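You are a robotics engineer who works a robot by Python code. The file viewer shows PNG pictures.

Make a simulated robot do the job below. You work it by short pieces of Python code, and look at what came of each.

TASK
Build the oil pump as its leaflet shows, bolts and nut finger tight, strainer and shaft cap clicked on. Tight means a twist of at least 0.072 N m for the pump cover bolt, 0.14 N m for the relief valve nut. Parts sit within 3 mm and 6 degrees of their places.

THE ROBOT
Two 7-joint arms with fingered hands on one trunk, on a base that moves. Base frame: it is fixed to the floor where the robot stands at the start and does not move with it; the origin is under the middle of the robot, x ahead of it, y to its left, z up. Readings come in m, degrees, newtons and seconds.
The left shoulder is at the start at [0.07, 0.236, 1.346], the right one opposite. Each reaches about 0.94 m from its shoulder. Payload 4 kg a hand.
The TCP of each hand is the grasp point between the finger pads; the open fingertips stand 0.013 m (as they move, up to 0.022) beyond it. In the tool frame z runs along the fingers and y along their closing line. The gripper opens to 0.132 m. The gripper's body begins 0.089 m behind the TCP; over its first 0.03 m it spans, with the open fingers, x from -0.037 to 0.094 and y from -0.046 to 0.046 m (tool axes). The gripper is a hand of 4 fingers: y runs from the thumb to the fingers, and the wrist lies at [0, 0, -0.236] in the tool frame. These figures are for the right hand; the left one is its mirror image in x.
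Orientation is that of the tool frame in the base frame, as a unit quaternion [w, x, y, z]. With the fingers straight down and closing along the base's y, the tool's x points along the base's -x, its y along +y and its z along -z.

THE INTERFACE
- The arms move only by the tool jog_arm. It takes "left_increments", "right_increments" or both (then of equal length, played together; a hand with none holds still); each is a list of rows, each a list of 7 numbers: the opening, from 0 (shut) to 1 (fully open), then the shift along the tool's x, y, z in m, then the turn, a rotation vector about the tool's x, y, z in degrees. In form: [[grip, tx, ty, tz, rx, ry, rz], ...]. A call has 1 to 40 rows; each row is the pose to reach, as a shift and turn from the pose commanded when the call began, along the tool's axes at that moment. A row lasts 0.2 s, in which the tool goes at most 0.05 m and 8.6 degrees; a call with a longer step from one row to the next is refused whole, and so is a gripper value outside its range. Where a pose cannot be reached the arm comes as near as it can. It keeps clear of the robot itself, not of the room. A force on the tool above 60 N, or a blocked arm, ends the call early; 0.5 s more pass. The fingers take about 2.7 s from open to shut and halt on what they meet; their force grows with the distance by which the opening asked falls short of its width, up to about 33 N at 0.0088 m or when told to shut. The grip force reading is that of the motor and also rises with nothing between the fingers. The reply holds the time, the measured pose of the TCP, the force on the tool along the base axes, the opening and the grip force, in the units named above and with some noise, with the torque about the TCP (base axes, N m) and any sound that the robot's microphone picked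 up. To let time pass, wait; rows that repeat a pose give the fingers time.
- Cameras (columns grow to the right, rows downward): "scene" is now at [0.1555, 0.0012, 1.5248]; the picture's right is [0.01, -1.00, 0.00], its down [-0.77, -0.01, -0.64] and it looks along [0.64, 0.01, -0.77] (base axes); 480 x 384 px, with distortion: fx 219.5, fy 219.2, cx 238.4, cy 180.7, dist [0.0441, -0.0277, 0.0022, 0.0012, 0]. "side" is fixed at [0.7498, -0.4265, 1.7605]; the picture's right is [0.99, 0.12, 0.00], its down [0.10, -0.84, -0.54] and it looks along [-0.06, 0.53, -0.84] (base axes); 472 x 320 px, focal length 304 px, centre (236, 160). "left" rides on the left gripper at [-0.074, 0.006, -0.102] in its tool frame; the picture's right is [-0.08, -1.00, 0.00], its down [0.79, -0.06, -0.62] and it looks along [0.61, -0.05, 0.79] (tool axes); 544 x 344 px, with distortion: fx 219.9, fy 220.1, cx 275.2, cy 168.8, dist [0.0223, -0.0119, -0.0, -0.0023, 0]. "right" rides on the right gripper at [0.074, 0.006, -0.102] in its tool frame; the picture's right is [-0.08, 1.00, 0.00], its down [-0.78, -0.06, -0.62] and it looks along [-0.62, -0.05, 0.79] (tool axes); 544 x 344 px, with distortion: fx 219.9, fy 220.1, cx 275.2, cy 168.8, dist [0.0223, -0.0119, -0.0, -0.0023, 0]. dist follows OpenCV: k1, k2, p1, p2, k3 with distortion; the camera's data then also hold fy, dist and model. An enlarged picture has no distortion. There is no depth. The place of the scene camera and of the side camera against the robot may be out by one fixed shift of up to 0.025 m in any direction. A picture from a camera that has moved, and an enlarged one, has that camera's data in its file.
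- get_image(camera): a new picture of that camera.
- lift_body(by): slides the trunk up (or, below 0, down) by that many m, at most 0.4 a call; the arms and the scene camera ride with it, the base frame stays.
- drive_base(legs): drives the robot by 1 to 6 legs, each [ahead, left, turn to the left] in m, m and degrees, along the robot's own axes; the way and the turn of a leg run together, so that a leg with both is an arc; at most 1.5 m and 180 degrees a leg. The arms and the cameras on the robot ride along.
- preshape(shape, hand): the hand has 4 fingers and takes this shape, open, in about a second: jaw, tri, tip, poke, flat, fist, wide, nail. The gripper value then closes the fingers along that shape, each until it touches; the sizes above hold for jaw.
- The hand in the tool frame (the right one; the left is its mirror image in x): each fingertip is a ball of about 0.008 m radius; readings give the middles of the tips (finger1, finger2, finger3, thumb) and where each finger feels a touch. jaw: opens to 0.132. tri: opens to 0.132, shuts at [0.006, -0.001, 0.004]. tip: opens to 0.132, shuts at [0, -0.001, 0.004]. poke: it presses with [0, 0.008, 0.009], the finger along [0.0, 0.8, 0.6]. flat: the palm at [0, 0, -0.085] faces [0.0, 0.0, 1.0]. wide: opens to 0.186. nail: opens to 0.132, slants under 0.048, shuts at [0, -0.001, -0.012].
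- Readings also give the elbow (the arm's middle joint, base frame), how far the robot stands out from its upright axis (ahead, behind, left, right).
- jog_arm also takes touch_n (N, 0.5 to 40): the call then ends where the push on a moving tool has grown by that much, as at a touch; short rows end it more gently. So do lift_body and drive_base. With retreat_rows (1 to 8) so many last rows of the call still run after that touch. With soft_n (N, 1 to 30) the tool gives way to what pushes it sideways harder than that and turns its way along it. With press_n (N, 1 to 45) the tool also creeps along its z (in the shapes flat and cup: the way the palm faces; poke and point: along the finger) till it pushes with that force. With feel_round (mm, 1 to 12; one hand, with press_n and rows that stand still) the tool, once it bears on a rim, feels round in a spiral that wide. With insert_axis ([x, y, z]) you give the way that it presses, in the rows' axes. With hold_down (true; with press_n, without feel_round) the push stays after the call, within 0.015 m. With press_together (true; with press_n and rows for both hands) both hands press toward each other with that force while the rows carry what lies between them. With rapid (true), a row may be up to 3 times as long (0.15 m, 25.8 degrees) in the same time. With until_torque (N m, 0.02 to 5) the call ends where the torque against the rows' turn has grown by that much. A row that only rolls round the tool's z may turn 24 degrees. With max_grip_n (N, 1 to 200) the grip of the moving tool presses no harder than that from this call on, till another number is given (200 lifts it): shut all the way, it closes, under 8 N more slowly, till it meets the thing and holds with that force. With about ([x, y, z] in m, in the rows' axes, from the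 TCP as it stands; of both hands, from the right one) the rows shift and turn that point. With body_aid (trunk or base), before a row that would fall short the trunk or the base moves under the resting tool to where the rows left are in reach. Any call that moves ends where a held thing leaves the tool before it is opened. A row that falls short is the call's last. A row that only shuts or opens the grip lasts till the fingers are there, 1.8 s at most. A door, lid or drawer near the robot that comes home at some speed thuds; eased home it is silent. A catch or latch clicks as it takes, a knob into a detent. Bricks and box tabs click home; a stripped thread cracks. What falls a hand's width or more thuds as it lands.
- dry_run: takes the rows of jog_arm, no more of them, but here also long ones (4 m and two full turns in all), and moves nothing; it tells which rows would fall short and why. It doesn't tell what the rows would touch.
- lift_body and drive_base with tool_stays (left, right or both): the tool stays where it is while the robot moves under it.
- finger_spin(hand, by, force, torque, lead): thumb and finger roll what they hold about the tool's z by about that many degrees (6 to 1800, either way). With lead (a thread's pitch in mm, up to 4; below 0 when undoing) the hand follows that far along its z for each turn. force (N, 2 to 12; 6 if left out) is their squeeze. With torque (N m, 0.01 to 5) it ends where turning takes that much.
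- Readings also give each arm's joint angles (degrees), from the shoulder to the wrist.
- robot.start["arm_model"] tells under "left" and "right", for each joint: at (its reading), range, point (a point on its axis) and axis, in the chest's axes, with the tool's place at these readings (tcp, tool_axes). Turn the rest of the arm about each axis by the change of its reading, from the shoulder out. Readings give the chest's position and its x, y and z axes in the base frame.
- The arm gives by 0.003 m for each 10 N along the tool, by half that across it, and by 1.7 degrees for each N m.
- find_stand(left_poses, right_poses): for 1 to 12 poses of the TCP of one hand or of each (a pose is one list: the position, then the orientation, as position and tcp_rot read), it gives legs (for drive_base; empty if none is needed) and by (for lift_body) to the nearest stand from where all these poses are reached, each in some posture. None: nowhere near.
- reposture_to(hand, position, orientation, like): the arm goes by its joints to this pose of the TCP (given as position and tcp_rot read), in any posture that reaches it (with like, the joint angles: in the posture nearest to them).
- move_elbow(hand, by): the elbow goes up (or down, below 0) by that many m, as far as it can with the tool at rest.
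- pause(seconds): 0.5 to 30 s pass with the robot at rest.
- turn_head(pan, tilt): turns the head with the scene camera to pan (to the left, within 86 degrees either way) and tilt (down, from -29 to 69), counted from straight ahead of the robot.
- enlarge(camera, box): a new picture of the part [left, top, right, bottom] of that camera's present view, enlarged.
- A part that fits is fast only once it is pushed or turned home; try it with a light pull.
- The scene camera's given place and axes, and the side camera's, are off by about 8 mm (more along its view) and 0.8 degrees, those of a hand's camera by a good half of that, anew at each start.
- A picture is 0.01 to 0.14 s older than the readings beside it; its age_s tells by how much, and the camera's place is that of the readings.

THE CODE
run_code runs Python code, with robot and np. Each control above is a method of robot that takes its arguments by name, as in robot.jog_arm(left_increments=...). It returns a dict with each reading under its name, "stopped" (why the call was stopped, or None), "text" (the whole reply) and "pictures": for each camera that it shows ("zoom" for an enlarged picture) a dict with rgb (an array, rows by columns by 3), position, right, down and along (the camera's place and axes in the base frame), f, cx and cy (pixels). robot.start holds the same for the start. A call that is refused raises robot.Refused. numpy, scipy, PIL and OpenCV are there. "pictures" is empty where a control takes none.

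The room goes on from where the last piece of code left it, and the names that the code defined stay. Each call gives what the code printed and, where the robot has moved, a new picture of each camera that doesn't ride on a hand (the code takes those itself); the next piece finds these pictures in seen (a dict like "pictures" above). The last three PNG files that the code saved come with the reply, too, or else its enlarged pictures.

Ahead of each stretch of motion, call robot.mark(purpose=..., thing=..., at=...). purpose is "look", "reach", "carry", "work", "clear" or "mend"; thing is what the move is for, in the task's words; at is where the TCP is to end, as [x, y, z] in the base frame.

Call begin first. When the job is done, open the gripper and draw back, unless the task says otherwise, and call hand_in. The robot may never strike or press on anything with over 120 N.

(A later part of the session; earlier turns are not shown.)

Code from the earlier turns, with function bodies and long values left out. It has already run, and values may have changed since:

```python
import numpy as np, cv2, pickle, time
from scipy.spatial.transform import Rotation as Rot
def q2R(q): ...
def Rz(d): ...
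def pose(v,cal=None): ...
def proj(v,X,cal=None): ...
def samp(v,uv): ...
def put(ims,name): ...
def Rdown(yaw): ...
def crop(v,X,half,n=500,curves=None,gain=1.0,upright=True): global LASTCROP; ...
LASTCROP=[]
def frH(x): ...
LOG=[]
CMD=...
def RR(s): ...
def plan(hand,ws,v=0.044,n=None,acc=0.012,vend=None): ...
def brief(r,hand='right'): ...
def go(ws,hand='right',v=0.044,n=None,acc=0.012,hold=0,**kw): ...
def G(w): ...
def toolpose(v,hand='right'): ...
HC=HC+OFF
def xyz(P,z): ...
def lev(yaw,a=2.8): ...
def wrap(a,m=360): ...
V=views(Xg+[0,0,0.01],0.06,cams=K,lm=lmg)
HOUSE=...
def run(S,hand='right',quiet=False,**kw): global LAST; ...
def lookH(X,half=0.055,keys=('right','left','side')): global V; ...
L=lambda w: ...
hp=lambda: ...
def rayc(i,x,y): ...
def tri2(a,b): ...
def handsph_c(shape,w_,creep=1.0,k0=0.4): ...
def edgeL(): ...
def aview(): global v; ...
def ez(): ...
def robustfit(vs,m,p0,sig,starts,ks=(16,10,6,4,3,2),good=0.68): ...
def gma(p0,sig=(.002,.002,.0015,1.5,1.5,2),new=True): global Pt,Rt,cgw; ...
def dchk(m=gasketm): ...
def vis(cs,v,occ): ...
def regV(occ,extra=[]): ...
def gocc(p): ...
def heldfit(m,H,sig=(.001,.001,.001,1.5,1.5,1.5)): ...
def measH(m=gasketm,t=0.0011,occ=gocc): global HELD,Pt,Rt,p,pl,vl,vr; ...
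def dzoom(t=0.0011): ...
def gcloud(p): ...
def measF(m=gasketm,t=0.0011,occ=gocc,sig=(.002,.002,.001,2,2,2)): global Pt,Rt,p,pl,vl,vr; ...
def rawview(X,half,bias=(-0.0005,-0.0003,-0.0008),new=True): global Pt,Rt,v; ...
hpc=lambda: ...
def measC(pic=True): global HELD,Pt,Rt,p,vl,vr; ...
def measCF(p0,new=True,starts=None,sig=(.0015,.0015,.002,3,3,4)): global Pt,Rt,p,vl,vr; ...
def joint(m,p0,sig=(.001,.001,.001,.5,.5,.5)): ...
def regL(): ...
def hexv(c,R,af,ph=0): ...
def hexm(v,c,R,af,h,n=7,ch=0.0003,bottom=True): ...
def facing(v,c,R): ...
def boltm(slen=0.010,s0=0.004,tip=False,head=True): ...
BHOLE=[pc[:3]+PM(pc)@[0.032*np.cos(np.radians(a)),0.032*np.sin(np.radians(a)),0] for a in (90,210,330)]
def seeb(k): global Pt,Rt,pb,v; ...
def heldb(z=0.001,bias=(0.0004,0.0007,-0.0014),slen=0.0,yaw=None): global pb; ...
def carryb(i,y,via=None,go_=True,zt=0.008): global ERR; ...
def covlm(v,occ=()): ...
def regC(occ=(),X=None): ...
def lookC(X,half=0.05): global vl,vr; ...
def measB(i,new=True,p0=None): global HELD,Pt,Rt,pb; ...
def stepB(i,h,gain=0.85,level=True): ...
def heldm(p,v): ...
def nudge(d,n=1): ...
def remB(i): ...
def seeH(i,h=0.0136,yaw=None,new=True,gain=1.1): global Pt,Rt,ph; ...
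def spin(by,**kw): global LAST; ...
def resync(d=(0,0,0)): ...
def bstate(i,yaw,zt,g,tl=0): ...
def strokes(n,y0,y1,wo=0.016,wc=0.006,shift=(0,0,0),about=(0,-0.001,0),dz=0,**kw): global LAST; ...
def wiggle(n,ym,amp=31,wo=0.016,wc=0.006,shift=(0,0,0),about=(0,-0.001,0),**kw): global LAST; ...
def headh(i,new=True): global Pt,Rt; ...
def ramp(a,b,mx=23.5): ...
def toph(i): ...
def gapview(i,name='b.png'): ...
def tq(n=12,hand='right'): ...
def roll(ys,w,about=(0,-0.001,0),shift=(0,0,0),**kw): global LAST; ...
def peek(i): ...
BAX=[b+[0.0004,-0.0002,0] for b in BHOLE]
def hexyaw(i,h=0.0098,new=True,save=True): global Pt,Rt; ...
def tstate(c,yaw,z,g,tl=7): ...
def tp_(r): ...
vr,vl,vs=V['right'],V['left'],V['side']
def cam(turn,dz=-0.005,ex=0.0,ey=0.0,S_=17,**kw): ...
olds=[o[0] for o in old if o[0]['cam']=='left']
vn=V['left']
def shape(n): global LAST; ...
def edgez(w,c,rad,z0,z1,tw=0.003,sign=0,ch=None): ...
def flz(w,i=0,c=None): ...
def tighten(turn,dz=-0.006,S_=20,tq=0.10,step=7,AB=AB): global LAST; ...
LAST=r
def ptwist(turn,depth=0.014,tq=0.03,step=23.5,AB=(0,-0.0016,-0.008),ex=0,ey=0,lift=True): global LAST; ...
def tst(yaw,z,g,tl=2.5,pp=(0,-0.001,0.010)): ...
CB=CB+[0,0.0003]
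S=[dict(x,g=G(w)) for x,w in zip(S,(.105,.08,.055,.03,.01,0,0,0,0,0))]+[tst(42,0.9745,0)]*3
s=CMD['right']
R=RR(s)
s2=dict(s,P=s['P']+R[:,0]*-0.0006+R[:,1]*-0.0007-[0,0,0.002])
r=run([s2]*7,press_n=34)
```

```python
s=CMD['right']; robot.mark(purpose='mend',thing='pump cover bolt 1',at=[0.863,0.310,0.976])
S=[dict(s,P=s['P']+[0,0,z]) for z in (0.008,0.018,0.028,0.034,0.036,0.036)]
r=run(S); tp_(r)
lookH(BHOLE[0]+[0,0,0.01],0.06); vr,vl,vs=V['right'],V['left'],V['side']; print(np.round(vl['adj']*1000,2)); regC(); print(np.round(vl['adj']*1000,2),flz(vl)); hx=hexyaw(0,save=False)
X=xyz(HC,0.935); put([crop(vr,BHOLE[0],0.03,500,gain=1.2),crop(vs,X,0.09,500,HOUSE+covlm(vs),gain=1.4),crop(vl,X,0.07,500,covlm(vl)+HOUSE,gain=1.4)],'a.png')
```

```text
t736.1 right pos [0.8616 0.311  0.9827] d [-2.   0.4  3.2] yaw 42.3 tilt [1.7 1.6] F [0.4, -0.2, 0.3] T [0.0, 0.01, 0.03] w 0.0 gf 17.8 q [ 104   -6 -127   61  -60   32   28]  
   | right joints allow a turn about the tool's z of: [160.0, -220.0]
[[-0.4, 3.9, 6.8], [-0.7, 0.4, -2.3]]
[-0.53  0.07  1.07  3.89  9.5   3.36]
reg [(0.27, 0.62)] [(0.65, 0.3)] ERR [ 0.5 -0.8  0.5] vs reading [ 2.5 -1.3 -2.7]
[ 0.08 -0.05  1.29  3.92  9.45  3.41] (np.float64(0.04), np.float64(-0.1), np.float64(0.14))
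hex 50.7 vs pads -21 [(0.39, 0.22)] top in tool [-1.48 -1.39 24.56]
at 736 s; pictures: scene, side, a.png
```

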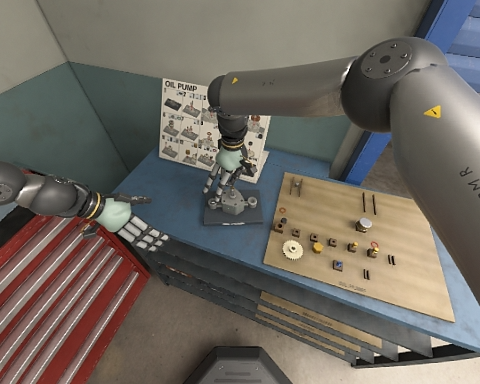

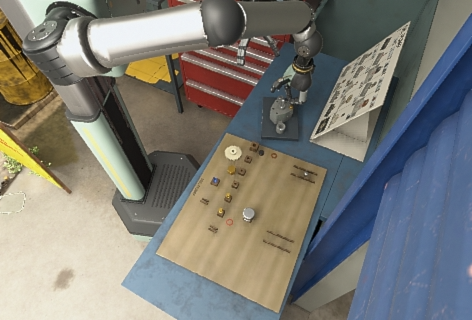

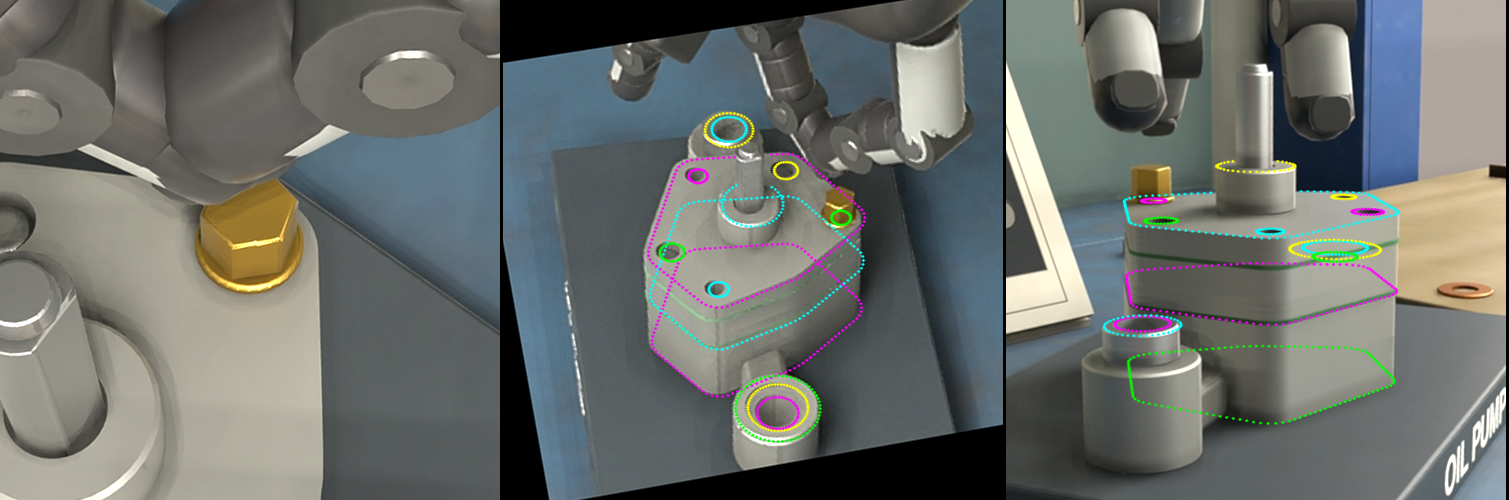

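```python
def flm(w,i=0,pr=False):
    """middle height of the flange's rim at its two sides, against the cover's far edge and dowel hole"""
    c=BAX[i]; P,_=pose(w); d=xyz(P-c,0); d/=np.linalg.norm(d); t=np.array([-d[1],d[0],0])
    zs=np.arange(-0.002,0.005,0.00004); us=np.arange(-0.009,0.009,0.00004)
    a=samp(w,proj(w,c+zs[:,None,None]*np.array([0,0,1.])+us[None,:,None]*t)).astype(float); g=np.clip((a[...,0]-a[...,2])/(a.sum(2)+30)-0.09,0,0.15)
    col=g.sum(0); k=np.where(col>0.25*np.percentile(col,60)*0.5)[0]; u0,u1=us[k[0]],us[k[-1]]; out=[]
    for lo,hi in ((u0,u0+0.0006),(u1-0.0006,u1)):
        m=(us>=lo)&(us<=hi); q=g[:,m].sum(1); out.append((q*zs).sum()/q.sum())
    return np.round(np.r_[out,np.mean(out),flz(w,i)[1]/1000,np.mean(out)-flz(w,i)[1]/1000,(u0+u1)/2,u1-u0]*1000,2)
LV=[o[0] for o in LASTCROP if o[0]['cam']=='left']
for n,w in [('ref30',olds[0]),('54',olds[1]),('raised',vn)]+[('c%d'%j,w) for j,w in enumerate(LV)]+[('now',vl)]: print(n,flm(w),flz(w))
X=BHOLE[0]+[0,0,0.003]; put([crop(w,X,0.010,370,gain=2.0) for w in (olds[0],vn,LV[0],vl)],'a.png')
```

```text
ref30 [ 0.52  1.3   0.91  0.05  0.86  0.16 12.64] (np.float64(0.22), np.float64(0.05), np.float64(0.17))
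54 [ 0.51  1.09  0.8  -0.04  0.84 -0.14 12.44] (np.float64(0.24), np.float64(-0.04), np.float64(0.28))
raised [ 1.58  2.02  1.8   0.12  1.68  0.36 12.48] (np.float64(0.9), np.float64(0.12), np.float64(0.78))
c0 [ 0.57  0.9   0.74 -0.02  0.76  0.14 12.44] (np.float64(0.24), np.float64(-0.02), np.float64(0.26))
c1 [ 2.61  0.71  1.66 -0.05  1.71  3.44  7.12] (np.float64(0.28), np.float64(-0.05), np.float64(0.33))
c2 [ 0.56  0.67  0.62 -0.    0.62  0.48 12.48] (np.float64(0.28), np.float64(-0.0), np.float64(0.28))
c3 [ 0.53  0.73  0.63  0.03  0.6   0.1  12.44] (np.float64(0.32), np.float64(0.03), np.float64(0.29))
c4 [ 3.83  0.64  2.23 -0.08  2.31  3.52  5.36] (np.float64(0.32), np.float64(-0.08), np.float64(0.4))
c5 [ 0.33  0.94  0.63 -0.1   0.73 -0.5  12.36] (np.float64(0.04), np.float64(-0.1), np.float64(0.14))
now [ 0.33  0.94  0.63 -0.1   0.73 -0.5  12.36] (np.float64(0.04), np.float64(-0.1), np.float64(0.14))
at 736 s; pictures: a.png
```

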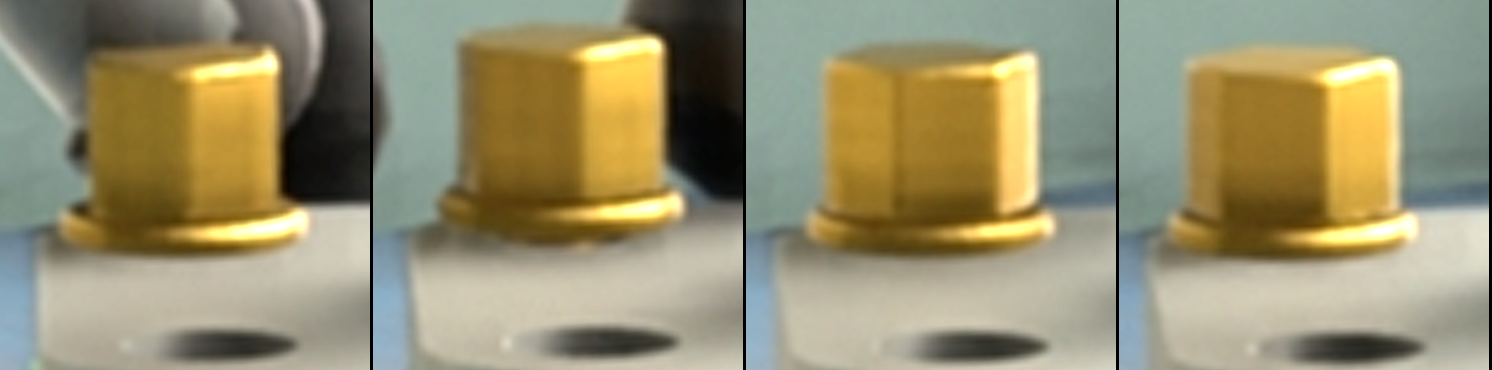

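```python
robot.mark(purpose='mend',thing='pump cover bolt 1',at=[0.863,0.310,0.947])
CMD['right']['P']=np.array(LAST['right_position'])-[-0.0015,0.0,0.0006]; s=CMD['right']; R=RR(s)
CB=(s['P']+R@np.array([-0.0011,-0.0012,0.0246]))[:2]; print(CB)
def nst(yaw,z,g,tl=2.5,pp=(0,-0.0017,-0.006)):
    t=lev(yaw,tl); P=xyz(CB,0)-RR(dict(yaw=yaw,tilt=t))@np.array(pp); P[2]=z; return dict(P=P,yaw=yaw,tilt=t,g=G(g))
shape('nail')
S=plan('right',[nst(20,0.968,0.016)],n=6); S=[dict(x,g=G(0.016)) for x in S]+[nst(20,0.968,0.016)]
r=run(S,max_grip_n=9); r=run([CMD['right']],quiet=True); tp_(r); hx=hexyaw(0,h=0.0097)
```

```text
[0.864  0.3116]
t738.9 right pos [0.8613 0.314  0.9675] d [-2.   0.5 -0.5] yaw 20.0 tilt [2.  0.9] F [-0.3, -0.4, 1.0] T [-0.01, 0.01, 0.0] w 0.04 gf 0.1 q [ 100   -5 -122   59  -65   26   47]  
   | right joints allow a turn about the tool's z of: [140.0, -240.0]
[[-0.1, 15.8, -10.8], [0.3, -20.6, -12.0]]
hex 51.5 vs pads 2 [(0.74, 0.37)] top in tool [ 1.06 -3.47  9.47]
at 740 s; pictures: scene, side, a.png
```

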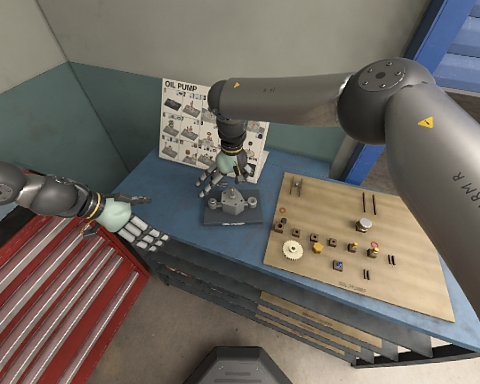

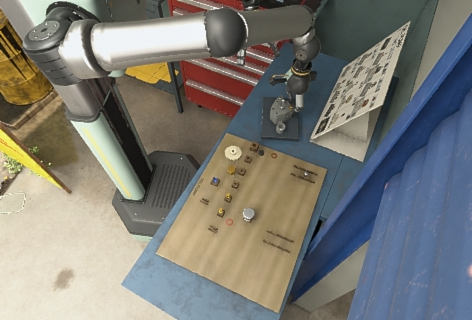

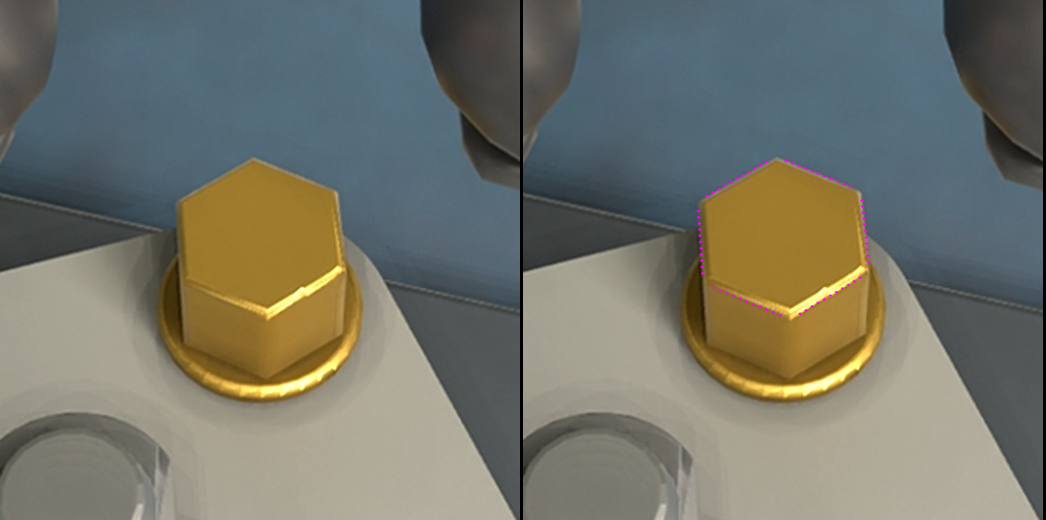

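```python
R=RR(CMD['right']); CB=CB+(R[:,0]*0.0009+R[:,1]*-0.0015)[:2]
S=[nst(20,z,0.015) for z in (0.964,0.957,0.951,0.9483)]
r=run(S); hx=hexyaw(0,h=0.0097,save=False); R=RR(CMD['right']); CB=CB+(R[:,0]*hx[1][0]*0.6+R[:,1]*(hx[1][1]+0.0015)*0.5)[:2]
S=[nst(20,z,g) for z,g in ((0.9481,0.008),(0.948,0.004),(0.9475,0.004),(0.945,0.004),(0.942,0.004),(0.940,0.004),(0.940,0.004),(0.940,0.004))]
r=run(S,max_grip_n=8); tp_(r); peek(0)
```

```text
t740.8 right pos [0.8627 0.3106 0.9477] d [-0.3 -1.2 -0.6] yaw 20.0 tilt [2.  0.9] F [0.8, -0.3, 1.1] T [0.0, 0.02, -0.01] w 0.0152 gf 0.1 q [  98   -5 -122   58  -63   25   46]  
   | right joints allow a turn about the tool's z of: [140.0, -240.0]
hex 51.3 vs pads 1 [(0.86, 0.13)] top in tool [ -0.69  -0.47 -10.33]
t743.5 right pos [0.8619 0.3101 0.9412] d [-1.3 -2.3  1.2] yaw 20.0 tilt [2.1 0.8] F [0.0, -0.7, 6.0] T [-0.02, -0.04, 0.0] w 0.0058 gf 7.8 q [  97   -5 -122   57  -63   25   46]  
   | left_mean force: [0.18, 0.15, 0.03]
   | right_mean force: [0.09, -0.85, 6.09]
   | right_touch: [-, [0.0, 0.0043, -0.0131], -, [0.0002, -0.0065, -0.0128]]
   | right joints allow a turn about the tool's z of: [140.0, -240.0]
[[0.0, 6.5, -14.3], [-0.1, -10.3, -16.5]]
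reg [(0.31, 0.71)] [(0.47, 0.35)] ERR [ 0.5 -2.3  1. ] vs reading [ 1.9  0.  -0.2]
top in tool [ -0.45  -1.   -15.6 ]
at 744 s; pictures: scene, side, a.png
```

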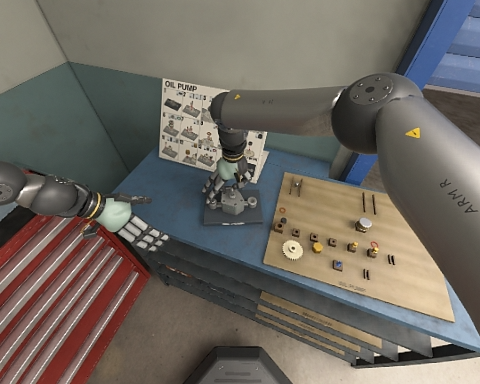

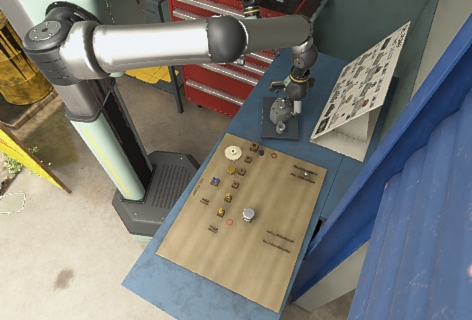

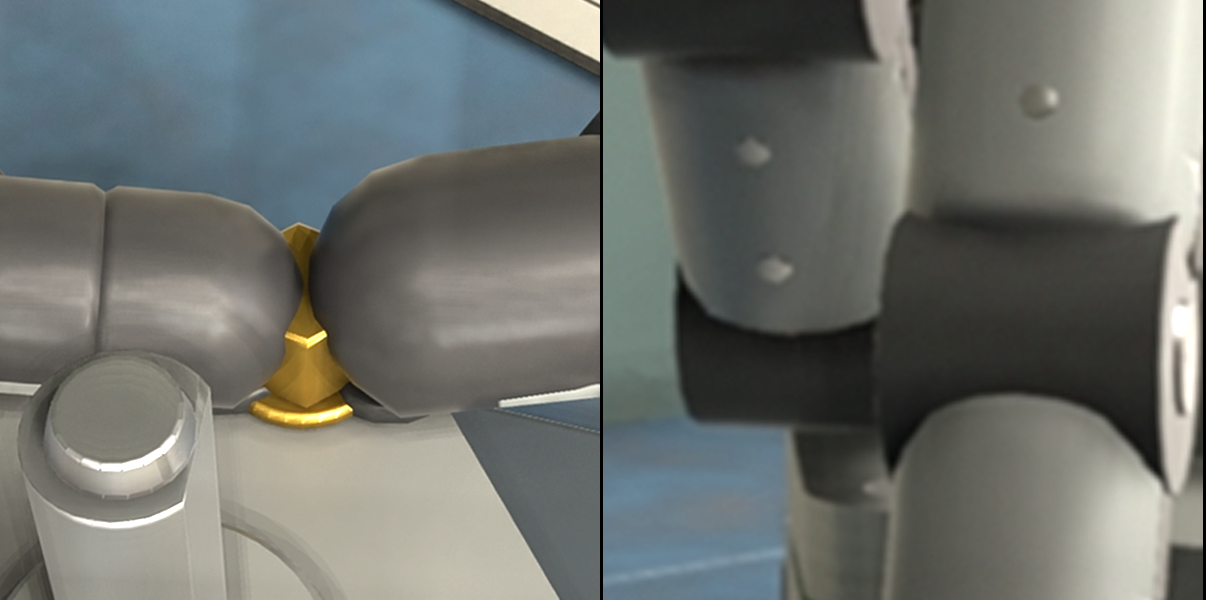

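```python
robot.mark(purpose='work',thing='pump cover bolt 1',at=list(map(float,LAST['right_position'])))
AB=(0,-0.0014,-0.010)
r=roll(list(np.arange(17,-16,-4.)),0.004,about=AB,until_torque=0.05); tp_(r); print(r['stopped']); peek(0)
```

```text
t745.3 right pos [0.8612 0.3109 0.9437] d [-2.3 -1.6  3.7] yaw 6.5 tilt [2.1 0.8] F [-1.0, 0.1, 2.9] T [-0.07, -0.07, 0.05] w 0.0054 gf 7.3 q [  95   -4 -119   56  -66   22   57] STOP: stopped in row 5 (right hand): the torque grew by the amount asked; the commanded pose is now the measured one
   | right_touch: [-, [0.0004, 0.004, -0.0131], -, [0.0009, -0.0054, -0.0134]]
   | right joints allow a turn about the tool's z of: [130.0, -250.0]
   | stopped in row 5 (right hand): the torque grew by the amount asked; the commanded pose is now the measured one
[[0.0, 7.2, -13.2], [0.1, -10.1, -14.7]]
stopped in row 5 (right hand): the torque grew by the amount asked; the commanded pose is now the measured one
reg [(0.33, 0.52)] [(0.61, 0.35)] ERR [ 1.1 -1.8  1.5] vs reading [ 3.4 -0.2 -2.2]
top in tool [  0.24  -1.29 -15.12]
at 745 s; pictures: scene, side, a.png
```

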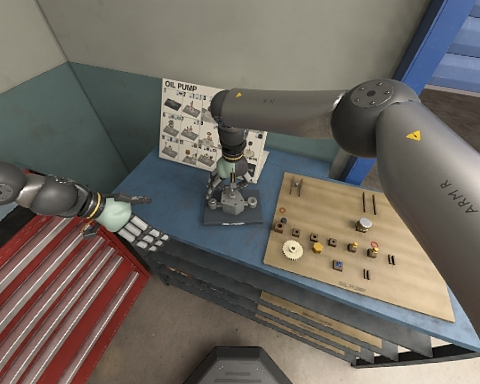

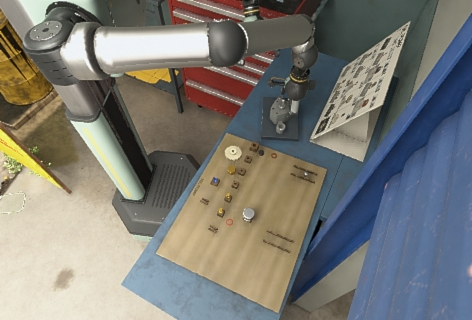

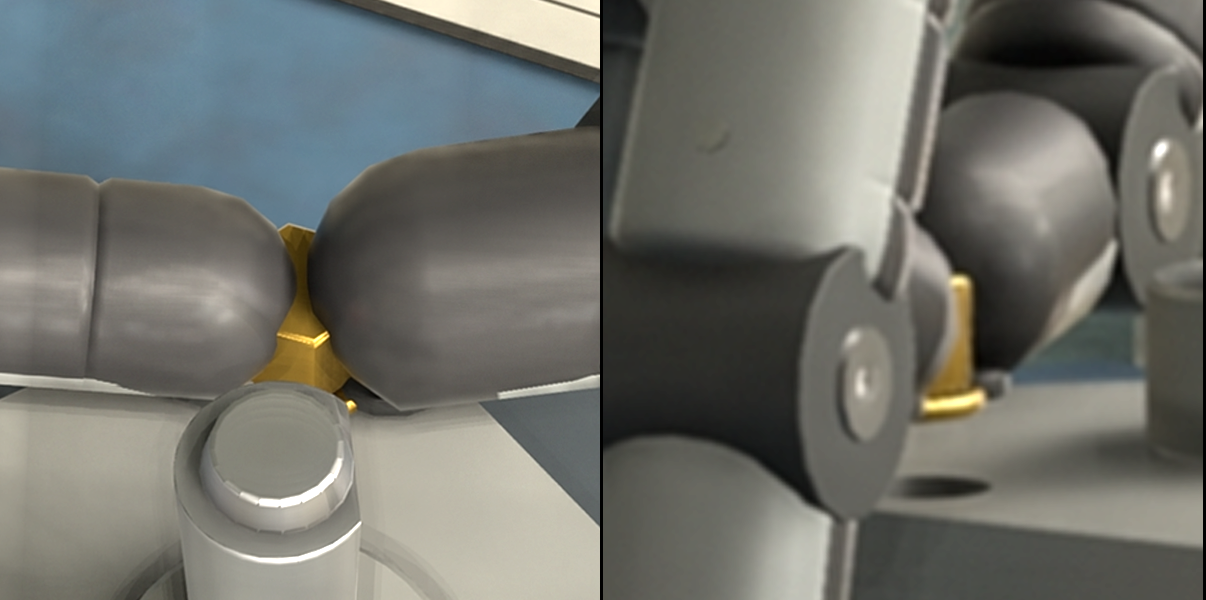

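```python
def cont(turn,tq,dz=-0.003,w=0.004,step=3.,**kw):
    y=CMD['right']['yaw']; n=int(np.ceil(turn/step))
    r=roll([y-0.5]+list(y-np.linspace(0,turn,n+1)[1:]),w,about=AB,shift=(0,0,dz),until_torque=tq,**kw); tp_(r); return r
def hexcorner(i=0):
    """hex yaw from the near corner of the top edge and the flange's middle"""
    X=BAX[i]+[0,0,0.008]; put([crop(vr,X,0.012,600,gain=1.5),crop(vl,X,0.016,600,gain=1.6)],'a.png')
CMD['right']['P'][2]=0.9425
r=cont(18,0.055); peek(0)
```

```text
t748.8 right pos [0.8629 0.3104 0.9428] d [-1.  -2.1  3.3] yaw -8.0 tilt [2.1 0.8] F [-1.2, 0.3, 2.2] T [0.02, -0.04, 0.04] w 0.0052 gf 6.8 q [  94   -4 -115   54  -69   19   69] STOP: stopped in row 7 (right hand): the torque grew by the amount asked; the commanded pose is now the measured one
   | right_touch: [-, [-0.0003, 0.0038, -0.0116], -, [-0.0003, -0.0059, -0.0129]]
   | right joints allow a turn about the tool's z of: [110.0, -260.0]
   | stopped in row 7 (right hand): the torque grew by the amount asked; the commanded pose is now the measured one
[[0.0, 7.2, -13.2], [0.1, -10.1, -14.7]]
reg [(0.27, 0.55)] [(0.58, 0.39)] ERR [ 1.4 -2.5  2.9] vs reading [ 2.4 -0.5 -0.4]
top in tool [  0.58  -0.64 -14.27]
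at 749 s; pictures: scene, side, a.png
```

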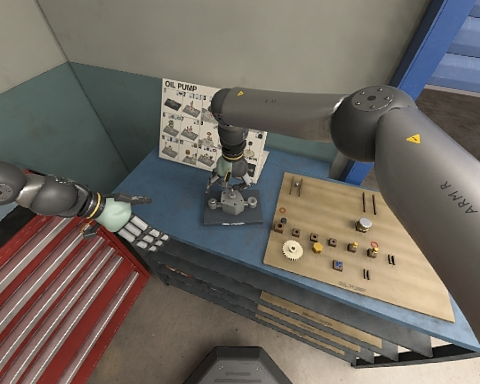

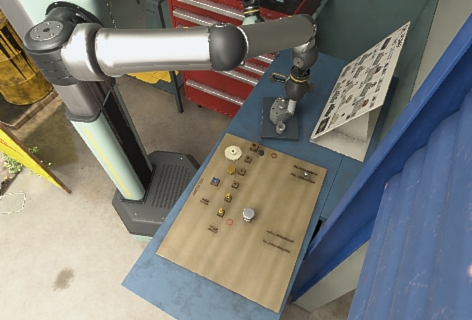

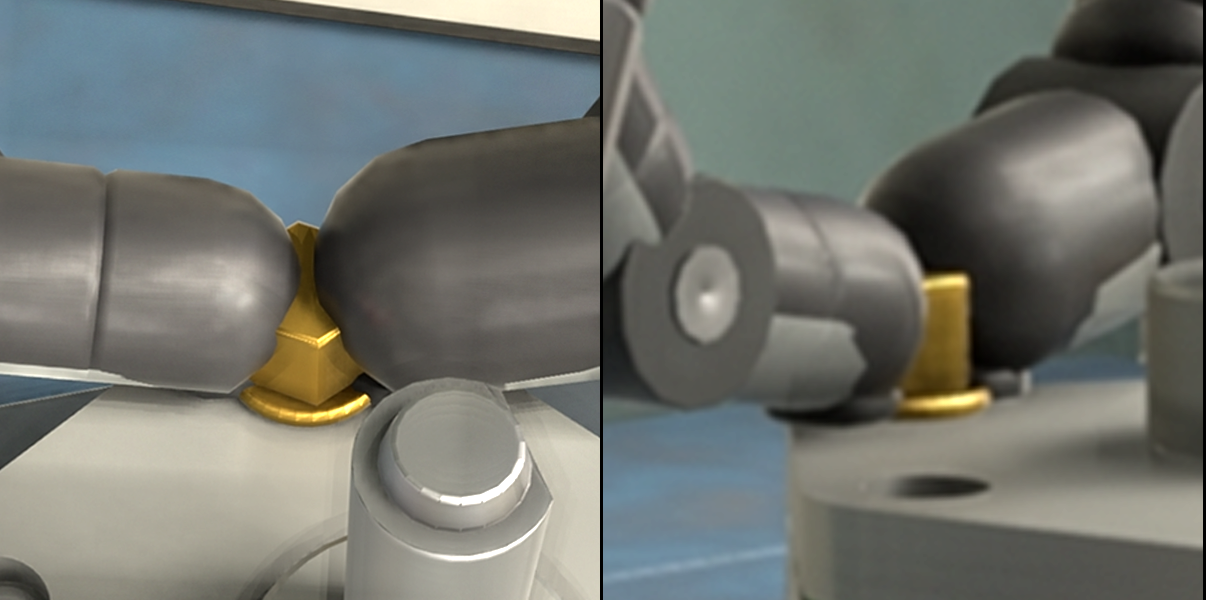

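```python
def lag(i=0,pr=True):
    """hex yaw from the two visible corners between the pads"""
    X=BAX[i]+[0,0,0.008]; put([crop(vr,X,0.012,650,gain=1.5),crop(vl,X,0.018,650,gain=1.6)],'a.png')
CMD['right']['P'][2]=0.9420
r=cont(13,0.10,dz=-0.002); lookC(BHOLE[0]+[0,0,0.012],0.045); regC(); lag(0)
```

```text
t751.4 right pos [0.8638 0.3113 0.9428] d [-0.4 -1.1  2.8] yaw -20.8 tilt [1.9 0.5] F [-0.9, -0.8, 6.1] T [-0.04, -0.03, 0.05] w 0.0057 gf 6.9 q [  92   -4 -112   52  -72   16   80]  
   | right_touch: [-, [-0.0003, 0.0044, -0.0117], -, [0.0002, -0.0058, -0.0123]]
   | right joints allow a turn about the tool's z of: [100.0, -280.0]
[[0.0, 7.2, -13.2], [0.0, -10.0, -14.8]]
reg [(0.25, 0.71)] [(0.54, 0.4)] ERR [ 1.5 -2.6  1.4] vs reading [ 1.9 -1.5 -1.4]
at 751 s; pictures: scene, side, a.png
```

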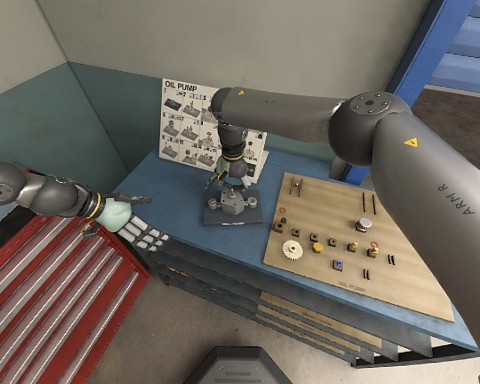

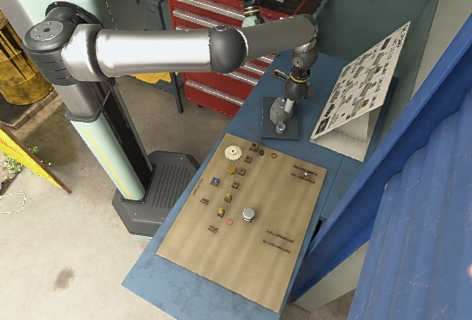

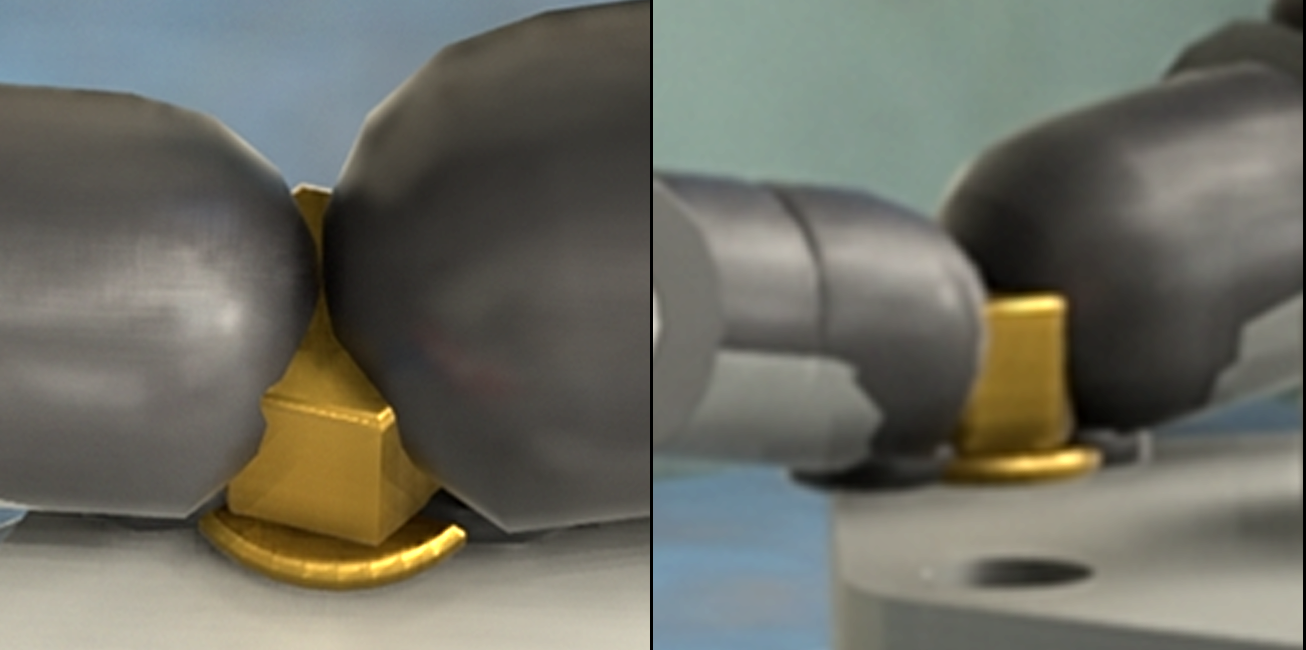

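```python
def tqm(n=6):
    global LAST
    A=[]
    for k in range(n):
        r=robot.pause(seconds=0.5); LAST=r; A.append(r['right_ft_torque']+r['right_mean force']+[r['right_grip_force']])
        if r['stopped']: print(r['stopped'])
    A=np.array(A); print('Tz',A[:,2],'mean %.3f'%A[:,2].mean(),'F',A[:,3:6].mean(0).round(1),'gf',A[-1,6]); return A[:,2].mean()
T=tqm(6); tp_(LAST); lookC(BHOLE[0]+[0,0,0.012],0.045); regC(); lag(0)
```

```text
Tz [-0.04 -0.05 -0.03 -0.06 -0.06 -0.04] mean -0.047 F [ 6.1 -4.   6.6] gf 2.9
[[-0.1, 4.8, -12.8], [0.1, -10.2, -14.9]]
reg [(0.31, 0.59)] [(0.57, 0.42)] ERR [ 5.1 -5.7  1.9] vs reading [ 2.3 -0.6 -1.7]
at 754 s; pictures: scene, side, a.png
```

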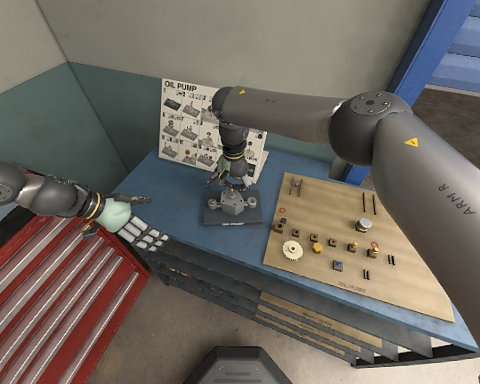

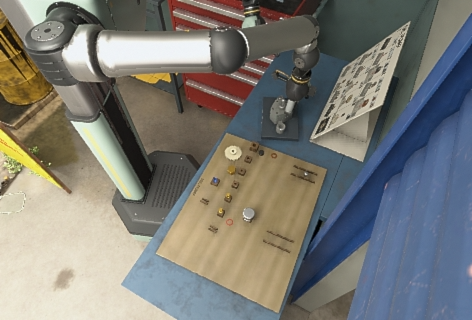

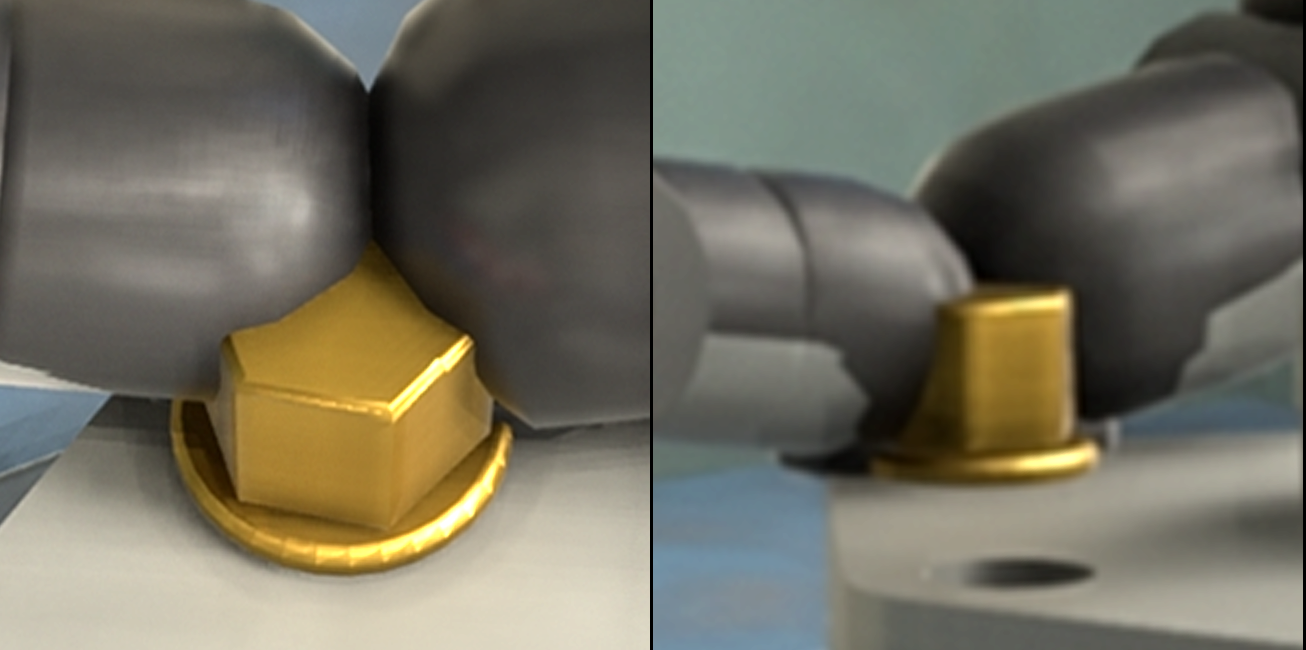

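```python
def letgo(up=0.008):
    s=CMD['right']; S=[dict(s,g=G(0.015))]+[dict(s,g=G(0.015),P=s['P']+[0,0,up*f]) for f in (0.5,1)]; return run(S)
r=letgo(0.009); hx=hexyaw(0,h=0.0096); lookC(BHOLE[0]+[0,0,0.012],0.045); regC(); print(flm(vl))
```

```text
t757.0 right pos [0.8628 0.3113 0.949 ] d [-1.4 -1.1  0. ] yaw -21.3 tilt [1.9 0.7] F [-0.7, 0.2, -0.5] T [-0.02, 0.03, 0.0] w 0.0156 gf 0.1 q [  93   -4 -111   54  -73   16   80]  
   | right joints allow a turn about the tool's z of: [100.0, -280.0]
hex 34.4 vs pads 25 [(0.5, 0.19)] top in tool [-0.35 -1.48 -8.95]
reg [(0.32, 0.57)] [(0.67, 0.4)] ERR [ 0.5 -1.3 -1.2] vs reading [ 1.9 -0.3 -1.2]
[ 0.21  0.36  0.29 -0.23  0.52 -0.48 12.4 ]
at 757 s; pictures: scene, side, a.png
```

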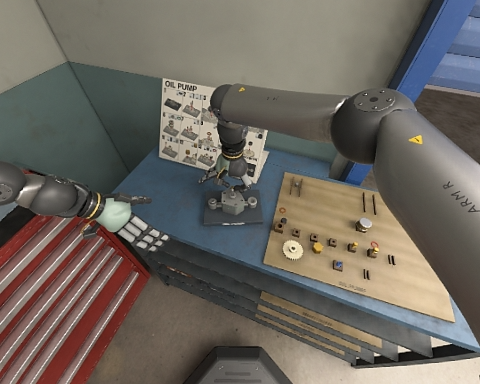

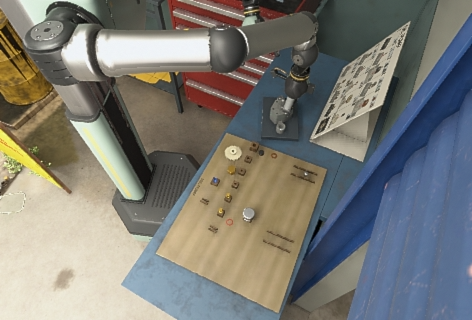

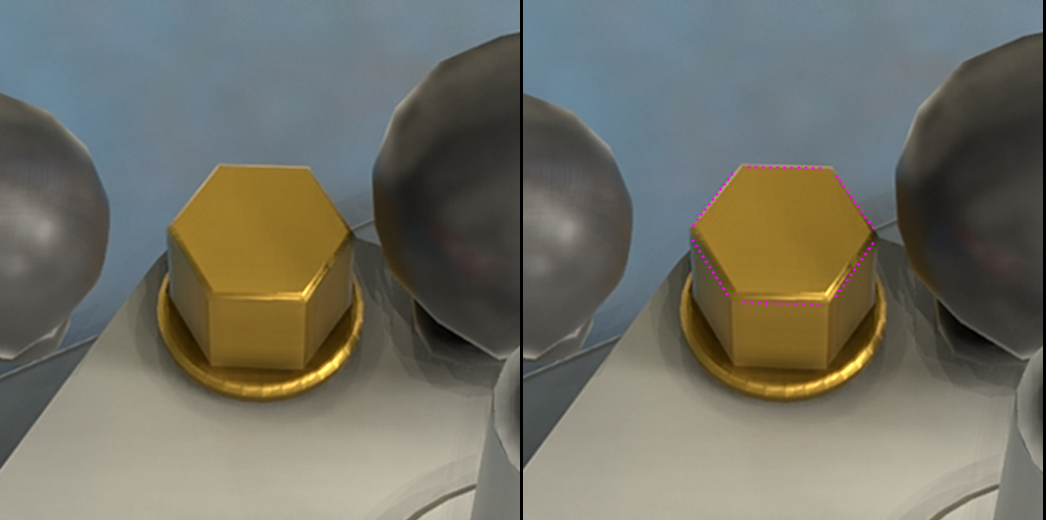

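```python
def seat(i,yaw,S_=9,e=None,zc=0.9483,dz=0.008,xb=-0.0003):
    """from open just above the flange: centre, close lightly, bear down"""
    global CB
    if e is not None:
        s=CMD['right']; R=RR(s); CB=(s['P']+R@np.array([0,-0.0017,-0.006]))[:2]+(R[:,0]*(e[0]-xb)*0.7+R[:,1]*(e[1]+0.0015)*0.6)[:2]
    y0=CMD['right']['yaw']; n=int(np.ceil(abs(yaw-y0)/8.3)); z0=CMD['right']['P'][2]
    S=[nst(y0+(yaw-y0)*f,z0+(zc-z0)*f,0.015) for f in np.linspace(0,1,n+1)[1:]]
    S+=[nst(yaw,z,g) for z,g in ((zc,0.008),(zc-0.0003,0.004),(zc-0.001,0.004),(zc-dz*0.45,0.004),(zc-dz*0.8,0.004),(zc-dz,0.004),(zc-dz,0.004))]
    r=run(S,max_grip_n=S_); tp_(r); lookC(BHOLE[i]+[0,0,0.012],0.045); regC(); lag(i); Pt,Rt=toolpose(vr); print('top in tool',np.round((BAX[i]+[0,0,0.0096]-Pt)@Rt*1000,2)); return r
robot.mark(purpose='work',thing='pump cover bolt 1',at=[0.863,0.311,0.942])
r=seat(0,3,e=hx[1])
```

```text
t760.7 right pos [0.8626 0.3109 0.9428] d [-1.  -1.6  2.5] yaw 2.5 tilt [ 2.2 -0.1] F [0.1, -1.6, 6.4] T [0.01, 0.01, -0.01] w 0.0052 gf 5.1 q [  94   -3 -115   56  -68   18   60]  
   | right joints allow a turn about the tool's z of: [120.0, -250.0]
[[0.6, 7.2, -13.1], [0.0, -11.2, -14.9]]
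reg [(0.37, 0.43)] [(0.64, 0.32)] ERR [ 1.7 -1.5  1.6] vs reading [ 2.7  0.1 -0.9]
top in tool [  0.49  -1.62 -14.58]
at 761 s; pictures: scene, side, a.png
```

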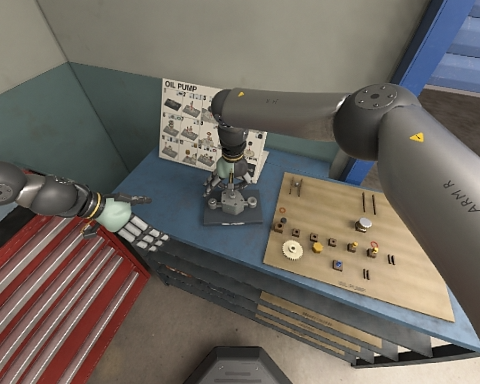

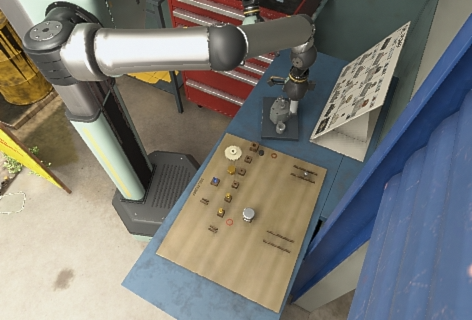

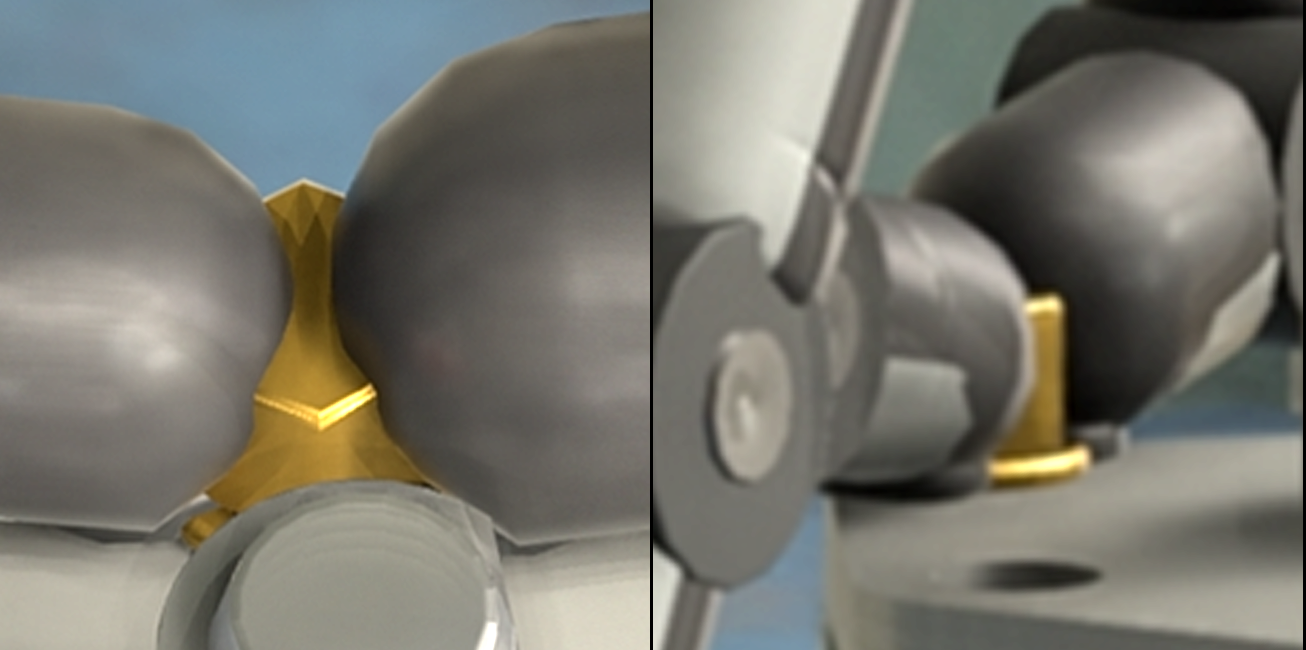

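```python
def twist(i,turn,ex=0.0,tq=0.10,w=0.0025,step=6.,dz=-0.001,up=0.009,**kw):
    global hx
    y=CMD['right']['yaw']; n=int(np.ceil(turn/step)); ys=[y-1]+list(y-np.linspace(1,turn,n+1)[1:]); R=RR(CMD['right'])
    r=roll(ys+[ys[-1]],[w]*len(ys)+[0.015],about=AB,shift=R[:,0]*ex+[0,0,dz],until_torque=tq,**kw)
    if r['stopped']:
        CMD['right']['P'][2]=r['right_position'][2]-0.0005; letgo(0.9490-CMD['right']['P'][2])
    else:
        s=CMD['right']; run([dict(s,P=s['P']+[0,0,up*f]) for f in (0.55,1)],quiet=True)
    hx=hexyaw(i,h=0.0096); return r
r=twist(0,30,ex=0.0009)
```

```text
t763.7 right pos [0.8623 0.3106 0.9431] d [-1.1 -1.7  3.8] yaw -27.2 tilt [ 2.1 -0. ] F [-0.9, 0.0, 7.3] T [-0.11, 0.06, -0.01] w 0.0153 gf 0.1 q [  91   -3 -108   53  -74   12   85]  
   | right_touch: [-, -, -, [0.0009, -0.0126, -0.0052]]
   | right joints allow a turn about the tool's z of: [90.0, -280.0]
hex 15.0 vs pads 12 [(0.45, 0.38)] top in tool [-0.26 -1.34 -8.96]
at 765 s; pictures: scene, side, a.png
```

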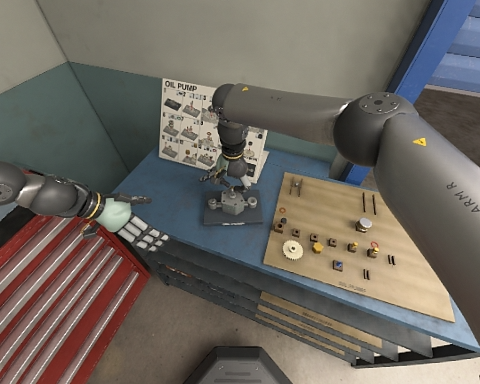

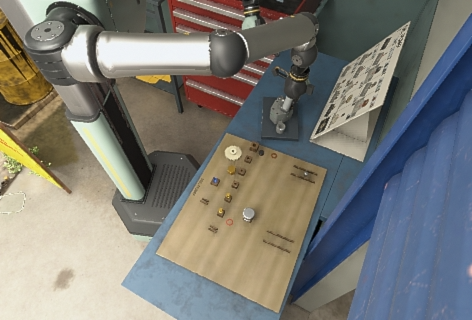

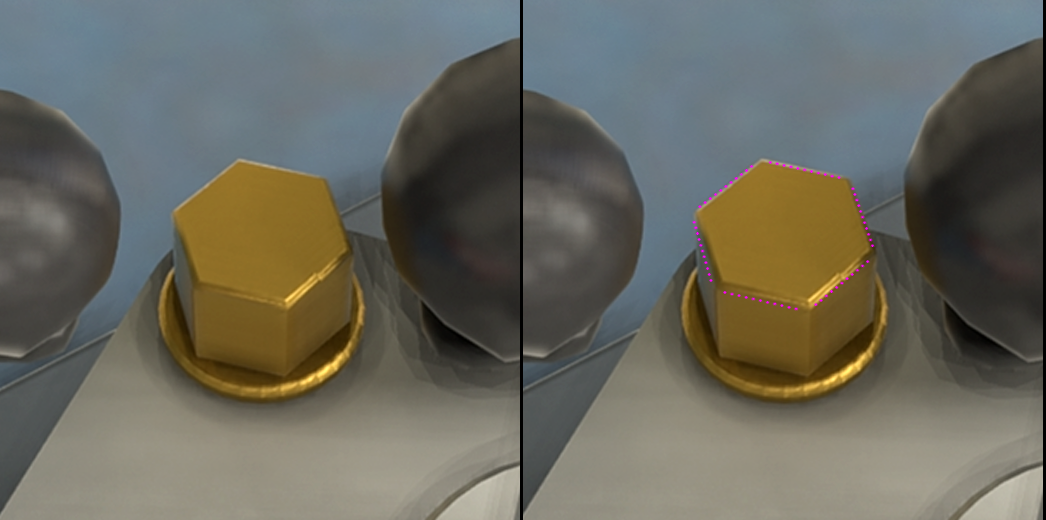

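```python
TW=frH([-0.066,0,0.0054])
for h,c,q in LOG[-12:]:
    R=q2R(q['right_tcp_rot']); T=np.array(q['right_position'])+[0.002,0,-0.0015]+np.array(q['right_fingertips'])[[0,2]]@R.T
    d=[np.hypot(max(np.linalg.norm(t[:2]-TW[:2])-0.009,0),max(t[2]-TW[2],0))-0.0085 for t in T]
    print('t%.1f yaw %.0f'%(q['time_s'],c['yaw']),np.round(np.array(q['right_fingertips'])[[0,2],1:]*1000).tolist(),'gap to tower',np.round(np.array(d)*1000,1),'Tz',q['right_ft_torque'][2],'gf',q['right_grip_force'])
```

```text
t736.1 yaw 42 [[78.0, 3.0], [88.0, -0.0]] gap to tower [51.8 47.3] Tz 0.03 gf 17.8
t738.9 yaw 20 [[102.0, -11.0], [102.0, -12.0]] gap to tower [49.6 56.1] Tz 0.0 gf 0.1
t739.7 yaw 20 [[102.0, -11.0], [102.0, -12.0]] gap to tower [49.6 56.1] Tz 0.03 gf 4.2
t740.8 yaw 20 [[103.0, -13.0], [103.0, -13.0]] gap to tower [32.5 41.1] Tz -0.01 gf 0.1
t743.5 yaw 20 [[86.0, 0.0], [88.0, -1.0]] gap to tower [ 7.7 23.1] Tz 0.0 gf 7.8
t745.3 yaw 7 [[79.0, 4.0], [78.0, 4.0]] gap to tower [ 3.2 34.3] Tz 0.05 gf 7.3
t748.8 yaw -8 [[77.0, 4.0], [78.0, 4.0]] gap to tower [12.8 52.7] Tz 0.04 gf 6.8
t751.4 yaw -21 [[78.0, 4.0], [78.0, 3.0]] gap to tower [29.9 68.4] Tz 0.05 gf 6.9
t757.0 yaw -21 [[102.0, -12.0], [101.0, -11.0]] gap to tower [56.6 84. ] Tz 0.0 gf 0.1
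t760.7 yaw 3 [[88.0, -1.0], [85.0, 1.0]] gap to tower [14.3 43.1] Tz -0.01 gf 5.1
t763.7 yaw -27 [[101.0, -11.0], [99.0, -10.0]] gap to tower [58.1 85.8] Tz -0.01 gf 0.1
t765.2 yaw -27 [[101.0, -11.0], [100.0, -9.0]] gap to tower [60.4 87.9] Tz 0.0 gf 0.1
at 765 s; pictures: none, as the robot has not moved
```

```python
def gripx(i):
    """how far the pads stand outward of the head's middle (tool x), from the picture"""
    Pt,Rt=toolpose(vr); return (BAX[i]+[0,0,0.0096]-Pt)@Rt
r=seat(0,-14,e=hx[1],S_=10); e=gripx(0)
r=twist(0,24,ex=float(np.clip(e[0]+0.0004,-0.0012,0.0012)),w=0.002)
```

```text
t768.5 right pos [0.8618 0.3121 0.9429] d [-1.4 -0.4  2.6] yaw -14.3 tilt [ 2.1 -0.6] F [-0.3, 0.2, 2.6] T [0.0, 0.03, 0.01] w 0.0051 gf 6.8 q [  92   -3 -112   56  -71   14   75]  
   | right joints allow a turn about the tool's z of: [100.0, -270.0]
[[0.4, 7.2, -12.5], [0.4, -10.6, -15.6]]
reg [(0.35, 0.4)] [(0.63, 0.35)] ERR [ 1.8 -1.2  0.9] vs reading [ 3.2 -0.8 -1.7]
top in tool [ -0.46  -1.88 -15.29]
t770.9 right pos [0.8631 0.3134 0.9436] d [-0.6  1.1  4.3] yaw -36.1 tilt [ 1.9 -0.9] F [-0.4, 0.1, 3.3] T [-0.01, -0.04, -0.01] w 0.0074 gf 0.0 q [  90   -2 -107   54  -74   10   94] STOP: stopped in row 6 (right hand): the torque grew by the amount asked; the commanded pose is now the measured one
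   | right_touch: [-, -, -, [0.0003, -0.0078, -0.0048]]
   | right joints allow a turn about the tool's z of: [80.0, -290.0]
   | stopped in row 6 (right hand): the torque grew by the amount asked; the commanded pose is now the measured one
t772.0 right pos [0.8645 0.3127 0.949 ] d [0.8 0.4 0. ] yaw -36.2 tilt [ 1.9 -0.8] F [0.5, -0.8, 0.6] T [0.0, 0.04, -0.02] w 0.0146 gf 0.1 q [  92   -3 -110   55  -72   13   96]  
   | right joints allow a turn about the tool's z of: [80.0, -290.0]
hex 2.3 vs pads 8 [(0.71, 0.39)] top in tool [-0.66 -3.03 -9.03]
at 772 s; pictures: scene, side, a.png
```

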